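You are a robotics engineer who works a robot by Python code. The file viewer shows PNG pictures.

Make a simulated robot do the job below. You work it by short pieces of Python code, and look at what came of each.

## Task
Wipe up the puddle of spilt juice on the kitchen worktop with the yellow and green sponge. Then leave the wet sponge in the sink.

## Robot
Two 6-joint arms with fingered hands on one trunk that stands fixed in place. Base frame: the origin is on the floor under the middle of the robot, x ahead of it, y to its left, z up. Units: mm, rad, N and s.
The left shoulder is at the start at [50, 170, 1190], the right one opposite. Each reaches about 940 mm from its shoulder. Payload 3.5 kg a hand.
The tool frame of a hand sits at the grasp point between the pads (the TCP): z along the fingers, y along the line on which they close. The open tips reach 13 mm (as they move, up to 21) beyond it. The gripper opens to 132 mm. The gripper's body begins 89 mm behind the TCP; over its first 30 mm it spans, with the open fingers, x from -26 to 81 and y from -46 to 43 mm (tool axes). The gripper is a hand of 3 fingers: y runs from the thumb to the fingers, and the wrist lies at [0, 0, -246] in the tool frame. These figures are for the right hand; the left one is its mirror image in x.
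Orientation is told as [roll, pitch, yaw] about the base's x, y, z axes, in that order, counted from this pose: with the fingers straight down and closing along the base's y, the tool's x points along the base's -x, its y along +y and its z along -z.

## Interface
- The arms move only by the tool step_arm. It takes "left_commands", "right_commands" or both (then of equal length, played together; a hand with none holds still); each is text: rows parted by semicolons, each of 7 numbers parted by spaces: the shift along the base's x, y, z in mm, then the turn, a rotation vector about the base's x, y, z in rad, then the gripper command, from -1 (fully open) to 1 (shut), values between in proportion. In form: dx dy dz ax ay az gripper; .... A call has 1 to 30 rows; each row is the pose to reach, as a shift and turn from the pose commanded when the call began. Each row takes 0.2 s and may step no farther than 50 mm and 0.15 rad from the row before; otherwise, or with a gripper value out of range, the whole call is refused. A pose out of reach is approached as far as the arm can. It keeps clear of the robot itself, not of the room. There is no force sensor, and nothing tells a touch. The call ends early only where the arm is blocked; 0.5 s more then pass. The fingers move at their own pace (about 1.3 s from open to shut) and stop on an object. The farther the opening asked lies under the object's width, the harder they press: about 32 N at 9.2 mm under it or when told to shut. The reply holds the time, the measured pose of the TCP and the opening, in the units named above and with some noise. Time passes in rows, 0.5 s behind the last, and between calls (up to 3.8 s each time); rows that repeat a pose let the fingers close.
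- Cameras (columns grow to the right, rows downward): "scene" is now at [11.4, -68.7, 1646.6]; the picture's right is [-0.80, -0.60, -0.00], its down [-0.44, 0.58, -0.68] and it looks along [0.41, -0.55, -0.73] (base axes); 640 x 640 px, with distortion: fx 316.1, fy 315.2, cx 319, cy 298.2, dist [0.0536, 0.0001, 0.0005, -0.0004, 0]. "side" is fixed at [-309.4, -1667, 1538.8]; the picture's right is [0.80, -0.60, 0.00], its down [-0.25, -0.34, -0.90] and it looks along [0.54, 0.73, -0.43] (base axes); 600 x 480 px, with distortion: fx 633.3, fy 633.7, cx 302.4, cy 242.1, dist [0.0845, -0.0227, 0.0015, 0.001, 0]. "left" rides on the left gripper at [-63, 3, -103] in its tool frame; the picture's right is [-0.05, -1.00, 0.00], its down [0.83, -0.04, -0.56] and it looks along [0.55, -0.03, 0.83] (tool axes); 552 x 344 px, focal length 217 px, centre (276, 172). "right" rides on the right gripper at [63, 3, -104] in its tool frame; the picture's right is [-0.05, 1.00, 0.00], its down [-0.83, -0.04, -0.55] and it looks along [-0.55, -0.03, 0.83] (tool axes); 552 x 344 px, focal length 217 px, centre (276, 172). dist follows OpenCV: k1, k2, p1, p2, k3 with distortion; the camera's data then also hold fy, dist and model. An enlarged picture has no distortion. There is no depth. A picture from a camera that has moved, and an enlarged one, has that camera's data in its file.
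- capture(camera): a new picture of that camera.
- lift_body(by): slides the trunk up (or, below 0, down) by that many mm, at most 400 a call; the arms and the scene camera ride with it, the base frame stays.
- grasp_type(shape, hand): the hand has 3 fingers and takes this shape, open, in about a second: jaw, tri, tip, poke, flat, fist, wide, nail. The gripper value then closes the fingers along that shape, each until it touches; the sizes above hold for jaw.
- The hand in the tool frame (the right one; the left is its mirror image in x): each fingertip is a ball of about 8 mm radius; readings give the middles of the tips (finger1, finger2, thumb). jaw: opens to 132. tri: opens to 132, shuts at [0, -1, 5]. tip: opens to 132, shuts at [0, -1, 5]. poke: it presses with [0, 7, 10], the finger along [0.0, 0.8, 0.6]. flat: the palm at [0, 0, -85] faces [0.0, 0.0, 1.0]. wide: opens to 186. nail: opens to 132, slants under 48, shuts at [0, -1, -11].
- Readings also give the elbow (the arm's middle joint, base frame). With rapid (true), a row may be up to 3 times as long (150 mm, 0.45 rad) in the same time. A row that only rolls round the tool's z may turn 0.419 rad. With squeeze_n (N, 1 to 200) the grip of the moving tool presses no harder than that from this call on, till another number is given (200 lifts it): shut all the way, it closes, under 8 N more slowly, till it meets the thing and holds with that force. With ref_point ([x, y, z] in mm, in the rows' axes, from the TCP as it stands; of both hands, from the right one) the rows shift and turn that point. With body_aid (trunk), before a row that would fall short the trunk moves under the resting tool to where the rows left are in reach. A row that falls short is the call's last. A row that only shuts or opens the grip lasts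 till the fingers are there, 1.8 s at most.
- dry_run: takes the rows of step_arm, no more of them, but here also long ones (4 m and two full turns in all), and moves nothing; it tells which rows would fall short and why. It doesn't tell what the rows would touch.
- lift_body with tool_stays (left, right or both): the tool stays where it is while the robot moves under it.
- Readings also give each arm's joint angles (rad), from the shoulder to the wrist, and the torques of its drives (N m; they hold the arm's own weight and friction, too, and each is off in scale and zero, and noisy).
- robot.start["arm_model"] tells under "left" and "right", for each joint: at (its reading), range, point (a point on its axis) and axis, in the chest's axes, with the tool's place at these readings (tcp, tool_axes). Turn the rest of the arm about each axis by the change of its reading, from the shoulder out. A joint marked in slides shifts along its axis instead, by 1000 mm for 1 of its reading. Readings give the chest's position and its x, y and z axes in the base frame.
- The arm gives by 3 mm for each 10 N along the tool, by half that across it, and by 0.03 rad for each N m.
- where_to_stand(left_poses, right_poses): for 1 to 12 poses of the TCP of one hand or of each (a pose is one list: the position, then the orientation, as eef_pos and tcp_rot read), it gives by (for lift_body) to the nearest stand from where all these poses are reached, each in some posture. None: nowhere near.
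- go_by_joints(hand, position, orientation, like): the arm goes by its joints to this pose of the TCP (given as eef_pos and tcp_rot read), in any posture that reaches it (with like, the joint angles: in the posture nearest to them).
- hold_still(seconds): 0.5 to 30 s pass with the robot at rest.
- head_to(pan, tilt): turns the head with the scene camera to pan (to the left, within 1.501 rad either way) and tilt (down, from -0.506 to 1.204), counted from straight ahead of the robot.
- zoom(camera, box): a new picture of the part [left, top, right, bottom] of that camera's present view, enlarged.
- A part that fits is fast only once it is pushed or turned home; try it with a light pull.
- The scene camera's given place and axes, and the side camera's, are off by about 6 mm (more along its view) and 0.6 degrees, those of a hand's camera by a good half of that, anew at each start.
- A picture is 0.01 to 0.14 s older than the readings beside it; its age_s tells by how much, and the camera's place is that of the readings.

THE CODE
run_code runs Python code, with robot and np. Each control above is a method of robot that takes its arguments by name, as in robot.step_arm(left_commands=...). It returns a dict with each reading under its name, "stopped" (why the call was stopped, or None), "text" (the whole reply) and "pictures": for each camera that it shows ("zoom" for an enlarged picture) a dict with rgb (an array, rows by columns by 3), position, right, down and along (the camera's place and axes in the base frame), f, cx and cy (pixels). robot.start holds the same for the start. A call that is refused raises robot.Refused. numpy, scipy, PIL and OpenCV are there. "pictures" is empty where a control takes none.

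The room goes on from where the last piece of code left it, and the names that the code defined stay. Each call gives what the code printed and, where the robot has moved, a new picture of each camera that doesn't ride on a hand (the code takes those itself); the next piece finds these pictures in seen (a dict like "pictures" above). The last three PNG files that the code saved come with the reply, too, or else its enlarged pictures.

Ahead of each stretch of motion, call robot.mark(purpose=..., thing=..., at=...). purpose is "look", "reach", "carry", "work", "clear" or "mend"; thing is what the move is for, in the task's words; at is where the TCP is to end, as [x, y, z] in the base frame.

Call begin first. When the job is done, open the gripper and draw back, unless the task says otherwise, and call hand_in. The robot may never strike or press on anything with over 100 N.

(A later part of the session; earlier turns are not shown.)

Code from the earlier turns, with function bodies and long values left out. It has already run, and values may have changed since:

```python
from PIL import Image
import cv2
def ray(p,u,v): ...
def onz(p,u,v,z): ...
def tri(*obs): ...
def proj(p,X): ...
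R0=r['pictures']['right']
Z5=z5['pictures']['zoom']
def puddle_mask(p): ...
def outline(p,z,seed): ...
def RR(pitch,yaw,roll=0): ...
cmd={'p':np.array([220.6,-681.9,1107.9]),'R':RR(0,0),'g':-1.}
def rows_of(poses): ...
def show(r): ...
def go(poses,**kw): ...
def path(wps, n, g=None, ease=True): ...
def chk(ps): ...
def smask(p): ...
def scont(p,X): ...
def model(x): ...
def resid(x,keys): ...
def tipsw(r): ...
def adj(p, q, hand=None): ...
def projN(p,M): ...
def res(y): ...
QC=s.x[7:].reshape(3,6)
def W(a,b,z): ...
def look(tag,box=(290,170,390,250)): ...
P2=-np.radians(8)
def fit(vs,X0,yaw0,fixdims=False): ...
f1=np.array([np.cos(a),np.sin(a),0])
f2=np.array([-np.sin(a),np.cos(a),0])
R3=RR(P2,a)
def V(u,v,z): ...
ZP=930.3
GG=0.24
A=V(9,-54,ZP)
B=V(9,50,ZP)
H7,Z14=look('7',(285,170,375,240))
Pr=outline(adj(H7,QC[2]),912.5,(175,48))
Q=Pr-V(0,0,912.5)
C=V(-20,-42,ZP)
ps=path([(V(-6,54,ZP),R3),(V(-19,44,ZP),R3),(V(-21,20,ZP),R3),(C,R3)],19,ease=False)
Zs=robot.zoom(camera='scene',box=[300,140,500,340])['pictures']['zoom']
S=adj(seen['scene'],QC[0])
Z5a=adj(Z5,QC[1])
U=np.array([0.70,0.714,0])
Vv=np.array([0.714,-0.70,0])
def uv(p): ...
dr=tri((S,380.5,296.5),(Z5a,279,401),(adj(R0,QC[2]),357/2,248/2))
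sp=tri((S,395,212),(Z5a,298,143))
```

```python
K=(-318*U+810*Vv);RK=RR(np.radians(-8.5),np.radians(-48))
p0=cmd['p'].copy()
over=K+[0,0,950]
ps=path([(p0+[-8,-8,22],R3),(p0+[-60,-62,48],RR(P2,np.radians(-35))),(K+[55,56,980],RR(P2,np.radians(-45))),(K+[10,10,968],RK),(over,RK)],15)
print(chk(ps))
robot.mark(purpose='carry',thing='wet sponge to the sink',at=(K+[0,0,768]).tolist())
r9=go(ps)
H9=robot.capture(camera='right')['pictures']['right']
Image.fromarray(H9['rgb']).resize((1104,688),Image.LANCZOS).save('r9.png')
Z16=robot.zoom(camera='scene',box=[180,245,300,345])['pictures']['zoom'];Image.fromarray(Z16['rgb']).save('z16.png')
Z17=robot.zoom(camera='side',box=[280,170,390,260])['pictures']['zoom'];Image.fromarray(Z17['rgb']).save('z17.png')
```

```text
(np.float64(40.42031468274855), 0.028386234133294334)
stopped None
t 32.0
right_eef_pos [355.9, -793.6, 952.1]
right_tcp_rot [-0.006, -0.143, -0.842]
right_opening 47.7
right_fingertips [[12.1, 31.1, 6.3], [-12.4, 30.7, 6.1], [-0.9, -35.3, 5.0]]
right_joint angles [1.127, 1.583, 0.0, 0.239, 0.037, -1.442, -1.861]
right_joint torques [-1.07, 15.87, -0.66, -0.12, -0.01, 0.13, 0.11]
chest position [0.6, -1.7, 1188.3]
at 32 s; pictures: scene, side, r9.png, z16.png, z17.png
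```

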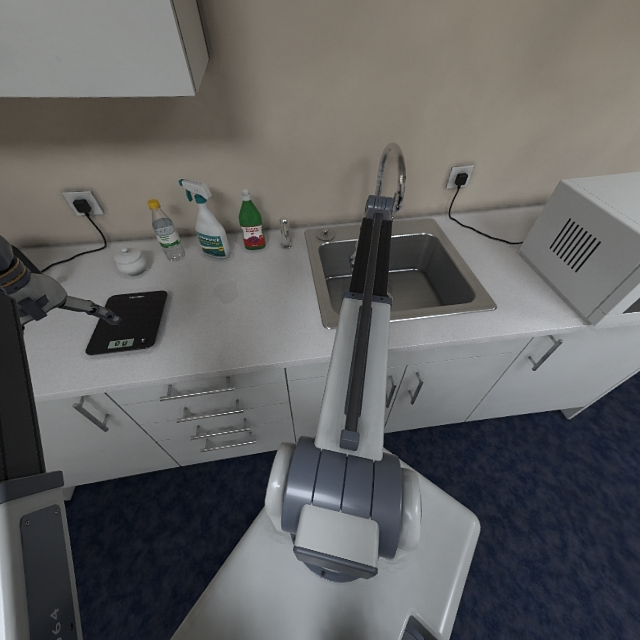

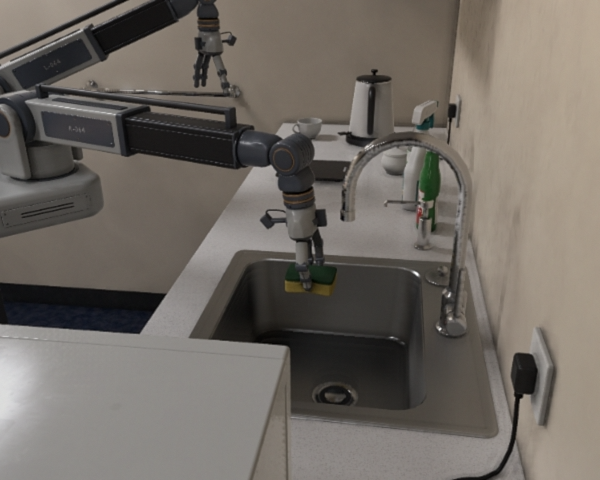

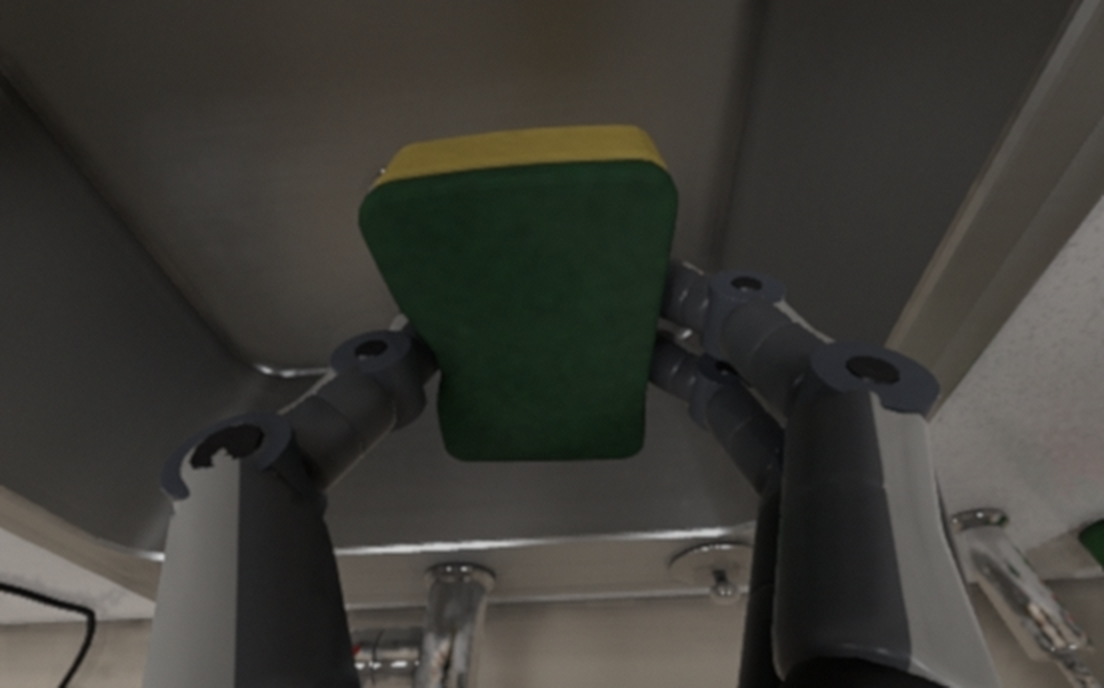

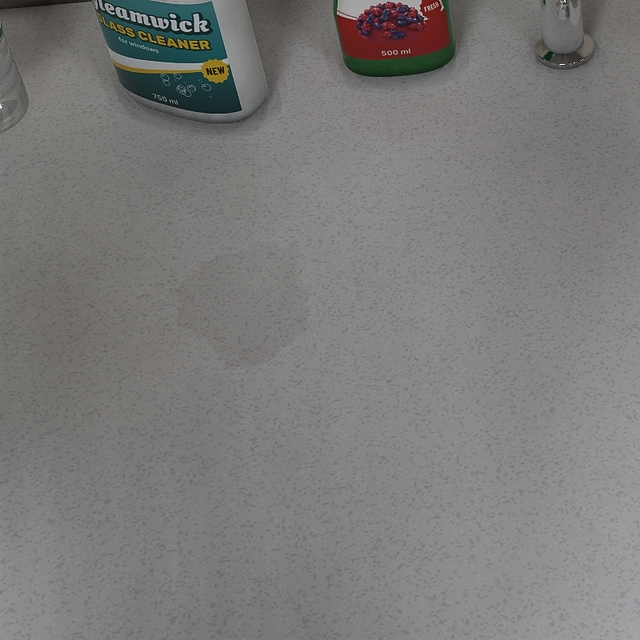

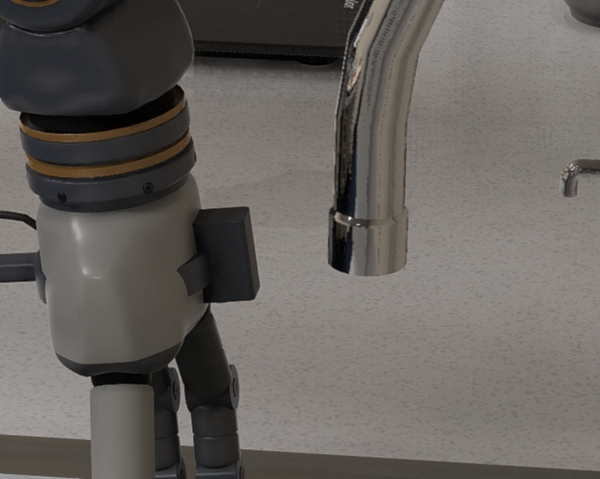

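```python
Z18=robot.zoom(camera='scene',box=[195,260,260,325])['pictures']['zoom']
a=cv2.GaussianBlur(Z18['rgb'].astype(np.float32),(0,0),6)
bg=cv2.GaussianBlur(Z18['rgb'].astype(np.float32),(0,0),90)
Image.fromarray(np.clip(128+(a-bg)*10,0,255).astype(np.uint8)).save('e.png')
Image.fromarray(Z18['rgb']).save('z18.png')
Za=adj(Z18,QC[0])
for nm,(u,v) in dict(twice=(-10,0),near_once=(-47,10),far_once=(38,-5),out1=(-75,10),out2=(0,70),out3=(0,-70),out4=(75,0)).items():
    x,y=proj(Za,V(u,v,912)).astype(int);print(nm,x,y,Z18['rgb'][y-10:y+10,x-10:x+10].reshape(-1,3).mean(0))
Z19=robot.zoom(camera='scene',box=[150,220,340,380])['pictures']['zoom'];Image.fromarray(Z19['rgb']).save('z19.png')
```

```text
twice 321 322 [123.45  122.41  120.983]
near_once 310 407 [117.895 116.255 114.547]
far_once 310 224 [124.868 124.055 122.565]
out1 326 467 [129.118 128.083 127.105]
out2 100 357 [116.737 114.85  112.547]
out3 523 249 [132.958 132.375 131.615]
out4 277 159 [123.877 123.612 121.877]
at 32 s; pictures: e.png, z18.png, z19.png
```

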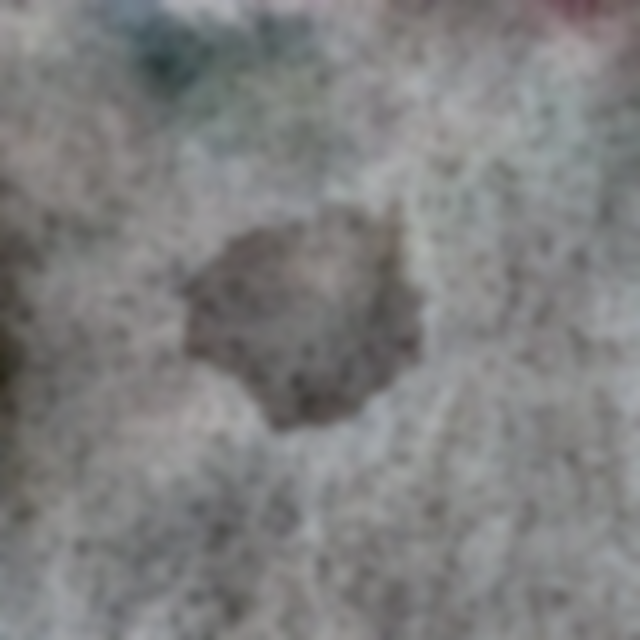

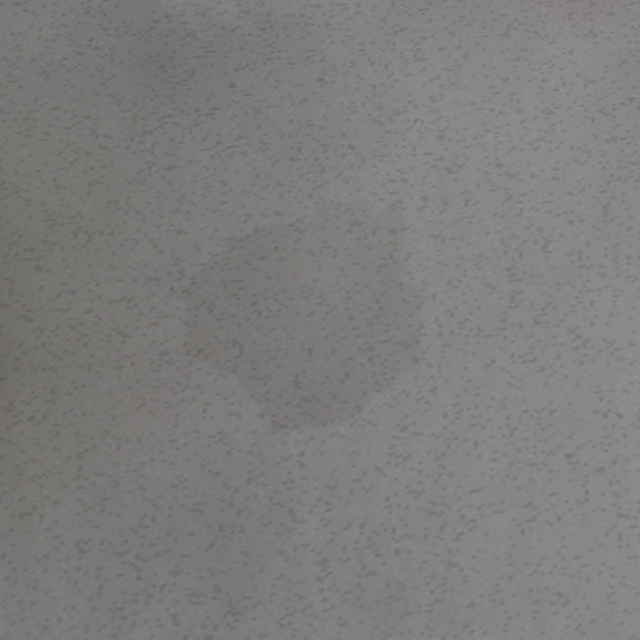

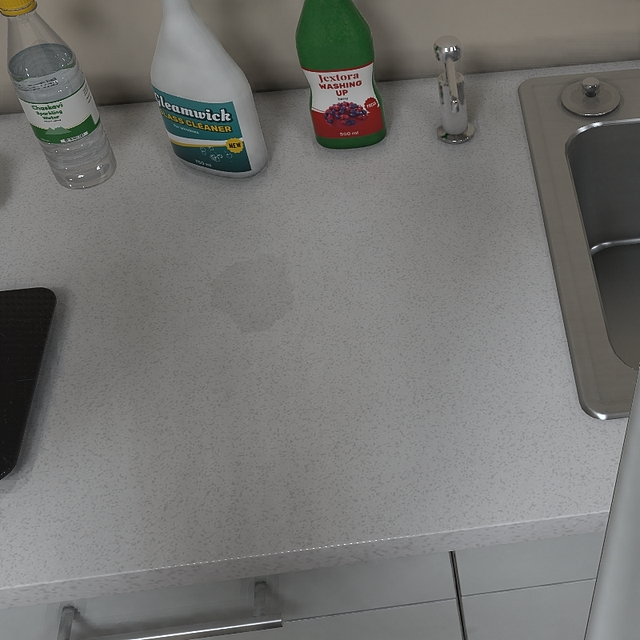

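```python
print(tri((adj(Zs,QC[0]),263.5,503),(Z5a,279,403),(adj(R0,QC[2]),357/2,248/2)))
low=K+[0,0,768]
zs=[938,915,887,858,830,806,789,778,771,768]
ps=[(K+[0,0,z],RK,GG) for z in zs]
robot.mark(purpose='carry',thing='wet sponge to the sink',at=low.tolist())
r10=go(ps)
H10,Z20=look('10',(250,290,380,410))
```

```text
(array([ 327.3, -907.3,  741.8]), [0.3, 1.7, 2.0])
stopped None
t 34.3
right_eef_pos [355.9, -793.3, 769.2]
right_tcp_rot [-0.004, -0.143, -0.842]
right_opening 47.7
right_fingertips [[12.1, 31.1, 6.3], [-12.4, 30.7, 6.1], [-0.9, -35.3, 5.0]]
right_joint angles [1.127, 1.311, 0.0, 0.262, 0.04, -1.169, -1.871]
right_joint torques [-0.66, 15.68, -0.95, -6.77, -0.01, 0.28, 0.08]
chest position [0.6, -1.7, 1188.2]
at 34 s; pictures: scene, side, r10.png, s10.png
```

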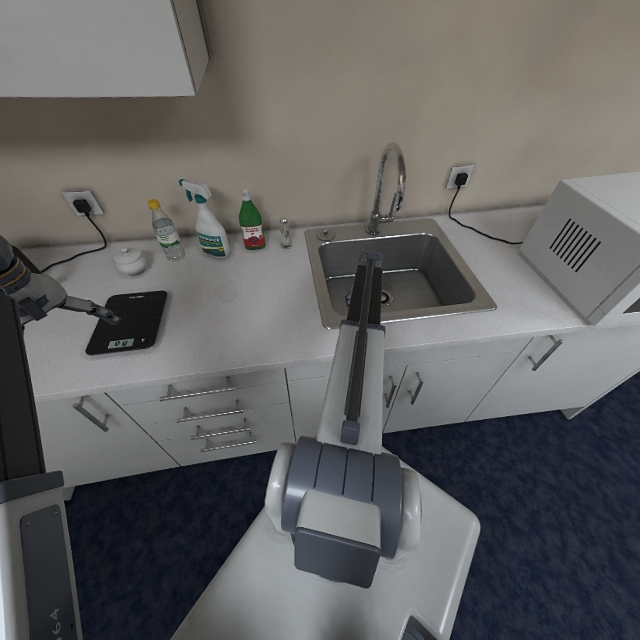

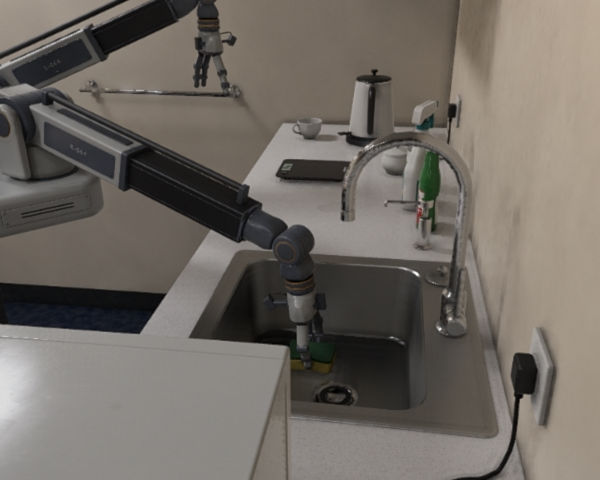

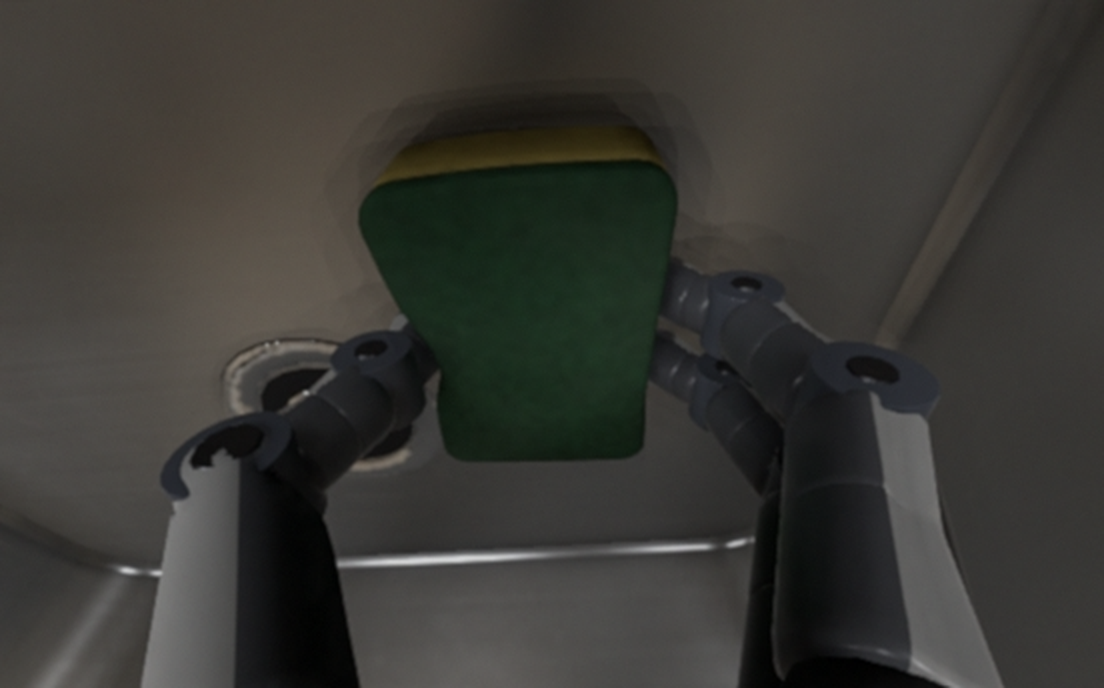

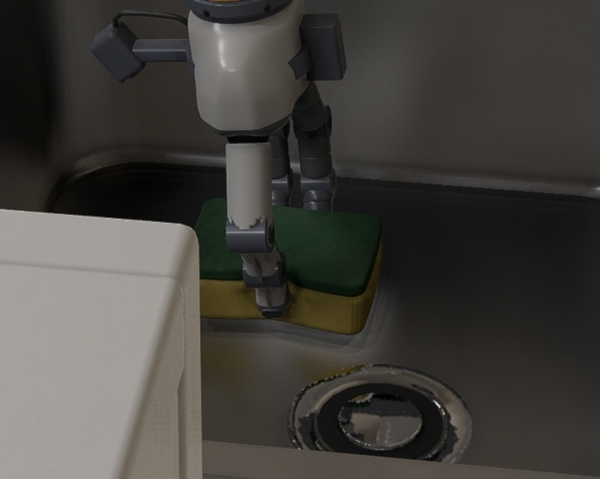

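```python
low=K+[0,0,763]
end=np.array([290,-705,1070.])
robot.mark(purpose='carry',thing='wet sponge to the sink',at=low.tolist())
go([(K+[0,0,765],RK,GG),(low,RK,GG)])
robot.mark(purpose='clear',thing='wet sponge in the sink',at=end.tolist())
ps=[(low,RK,-0.1),(low,RK,-0.5),(low,RK,-0.5)]
ps+=[(K+[0,0,z],RK,-0.5) for z in (772,792,822,858,897,936)]
ps+=[(K+[-5,7,974],RK,-0.7),(K+[-18,24,1008],RK,-0.9),(K+[-36,48,1037],RK,-1),(K+[-54,72,1058],RK,-1),(K+[-63,85,1068],RK,-1),(end,RK,-1)]
print(chk(ps))
r11=go(ps,squeeze_n=200)
H11=robot.capture(camera='right')['pictures']['right']
Image.fromarray(H11['rgb']).resize((1104,688),Image.LANCZOS).save('r11.png')
Z21=robot.zoom(camera='scene',box=[80,170,340,380])['pictures']['zoom'];Image.fromarray(Z21['rgb']).save('z21.png')
Z22=robot.zoom(camera='side',box=[200,240,460,440])['pictures']['zoom'];Image.fromarray(Z22['rgb']).save('z22.png')
```

```text
stopped None
t 35.2
right_eef_pos [356.1, -793.4, 764.0]
right_tcp_rot [-0.004, -0.143, -0.842]
right_opening 47.7
right_fingertips [[12.1, 31.1, 6.3], [-12.4, 30.7, 6.1], [-0.9, -35.3, 5.0]]
right_joint angles [1.127, 1.304, 0.0, 0.264, 0.04, -1.162, -1.871]
right_joint torques [-0.74, 15.45, -0.87, -6.48, 0.03, 0.31, 0.04]
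chest position [0.6, -1.7, 1188.2]
(np.float64(41.72529209005013), 0.0)
stopped None
t 39.8
right_eef_pos [288.1, -703.7, 1070.7]
right_tcp_rot [-0.006, -0.145, -0.842]
right_opening 132.0
right_fingertips [[11.5, 74.3, 4.5], [-12.1, 73.9, 4.5], [0.0, -75.0, 4.2]]
right_joint angles [1.169, 1.796, 0.0, 0.143, 0.044, -1.655, -1.892]
right_joint torques [-1.18, 13.42, -0.74, 4.7, 0.02, 0.06, 0.1]
chest position [0.5, -1.6, 1188.2]
at 40 s; pictures: scene, side, r11.png, z21.png, z22.png
```

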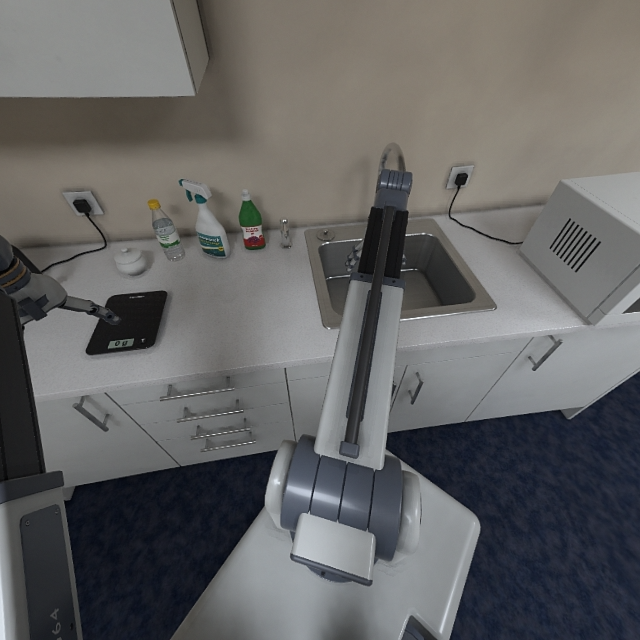

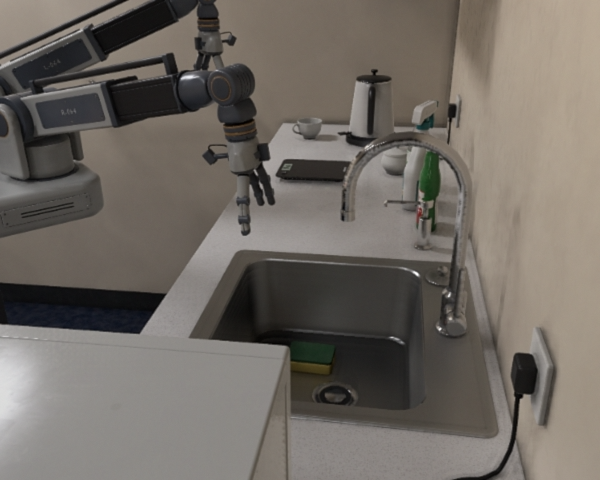

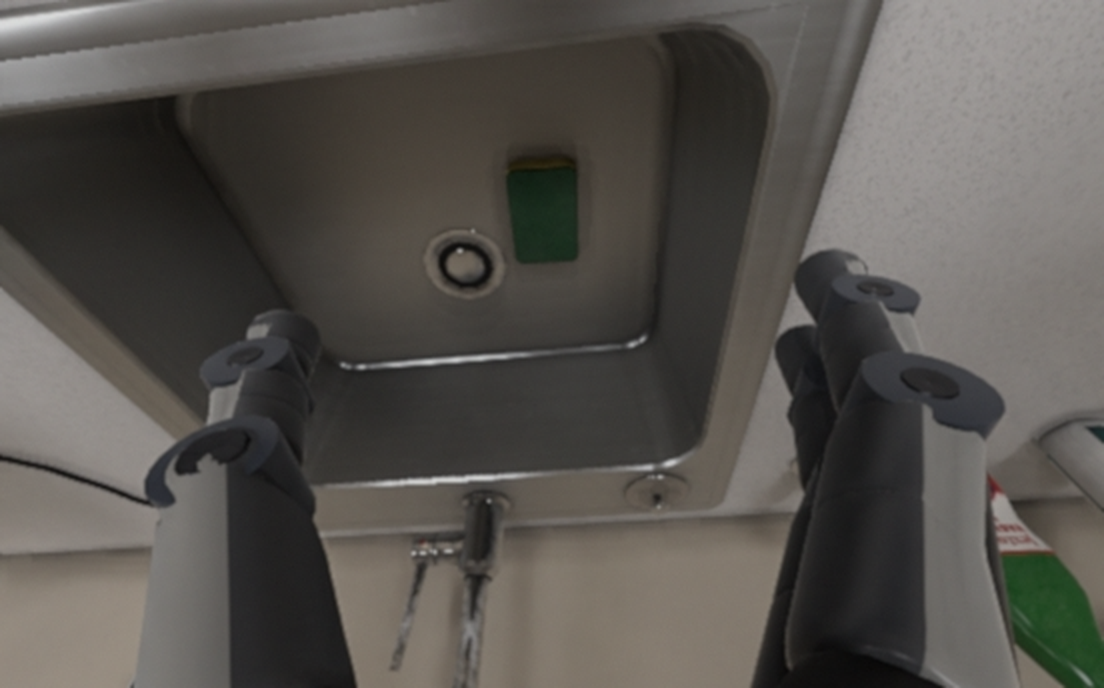

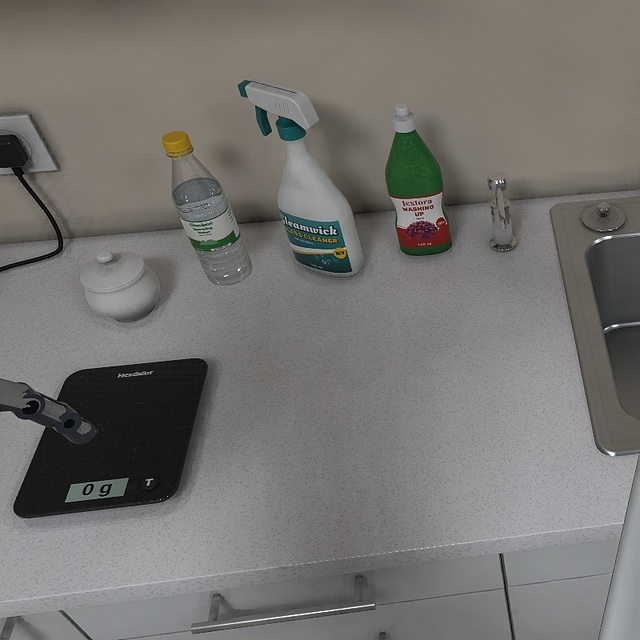

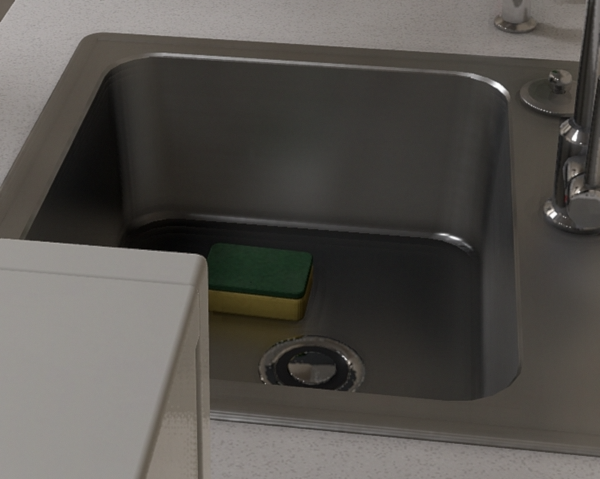

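Request:
hand_in()

```text
Handed in.
```

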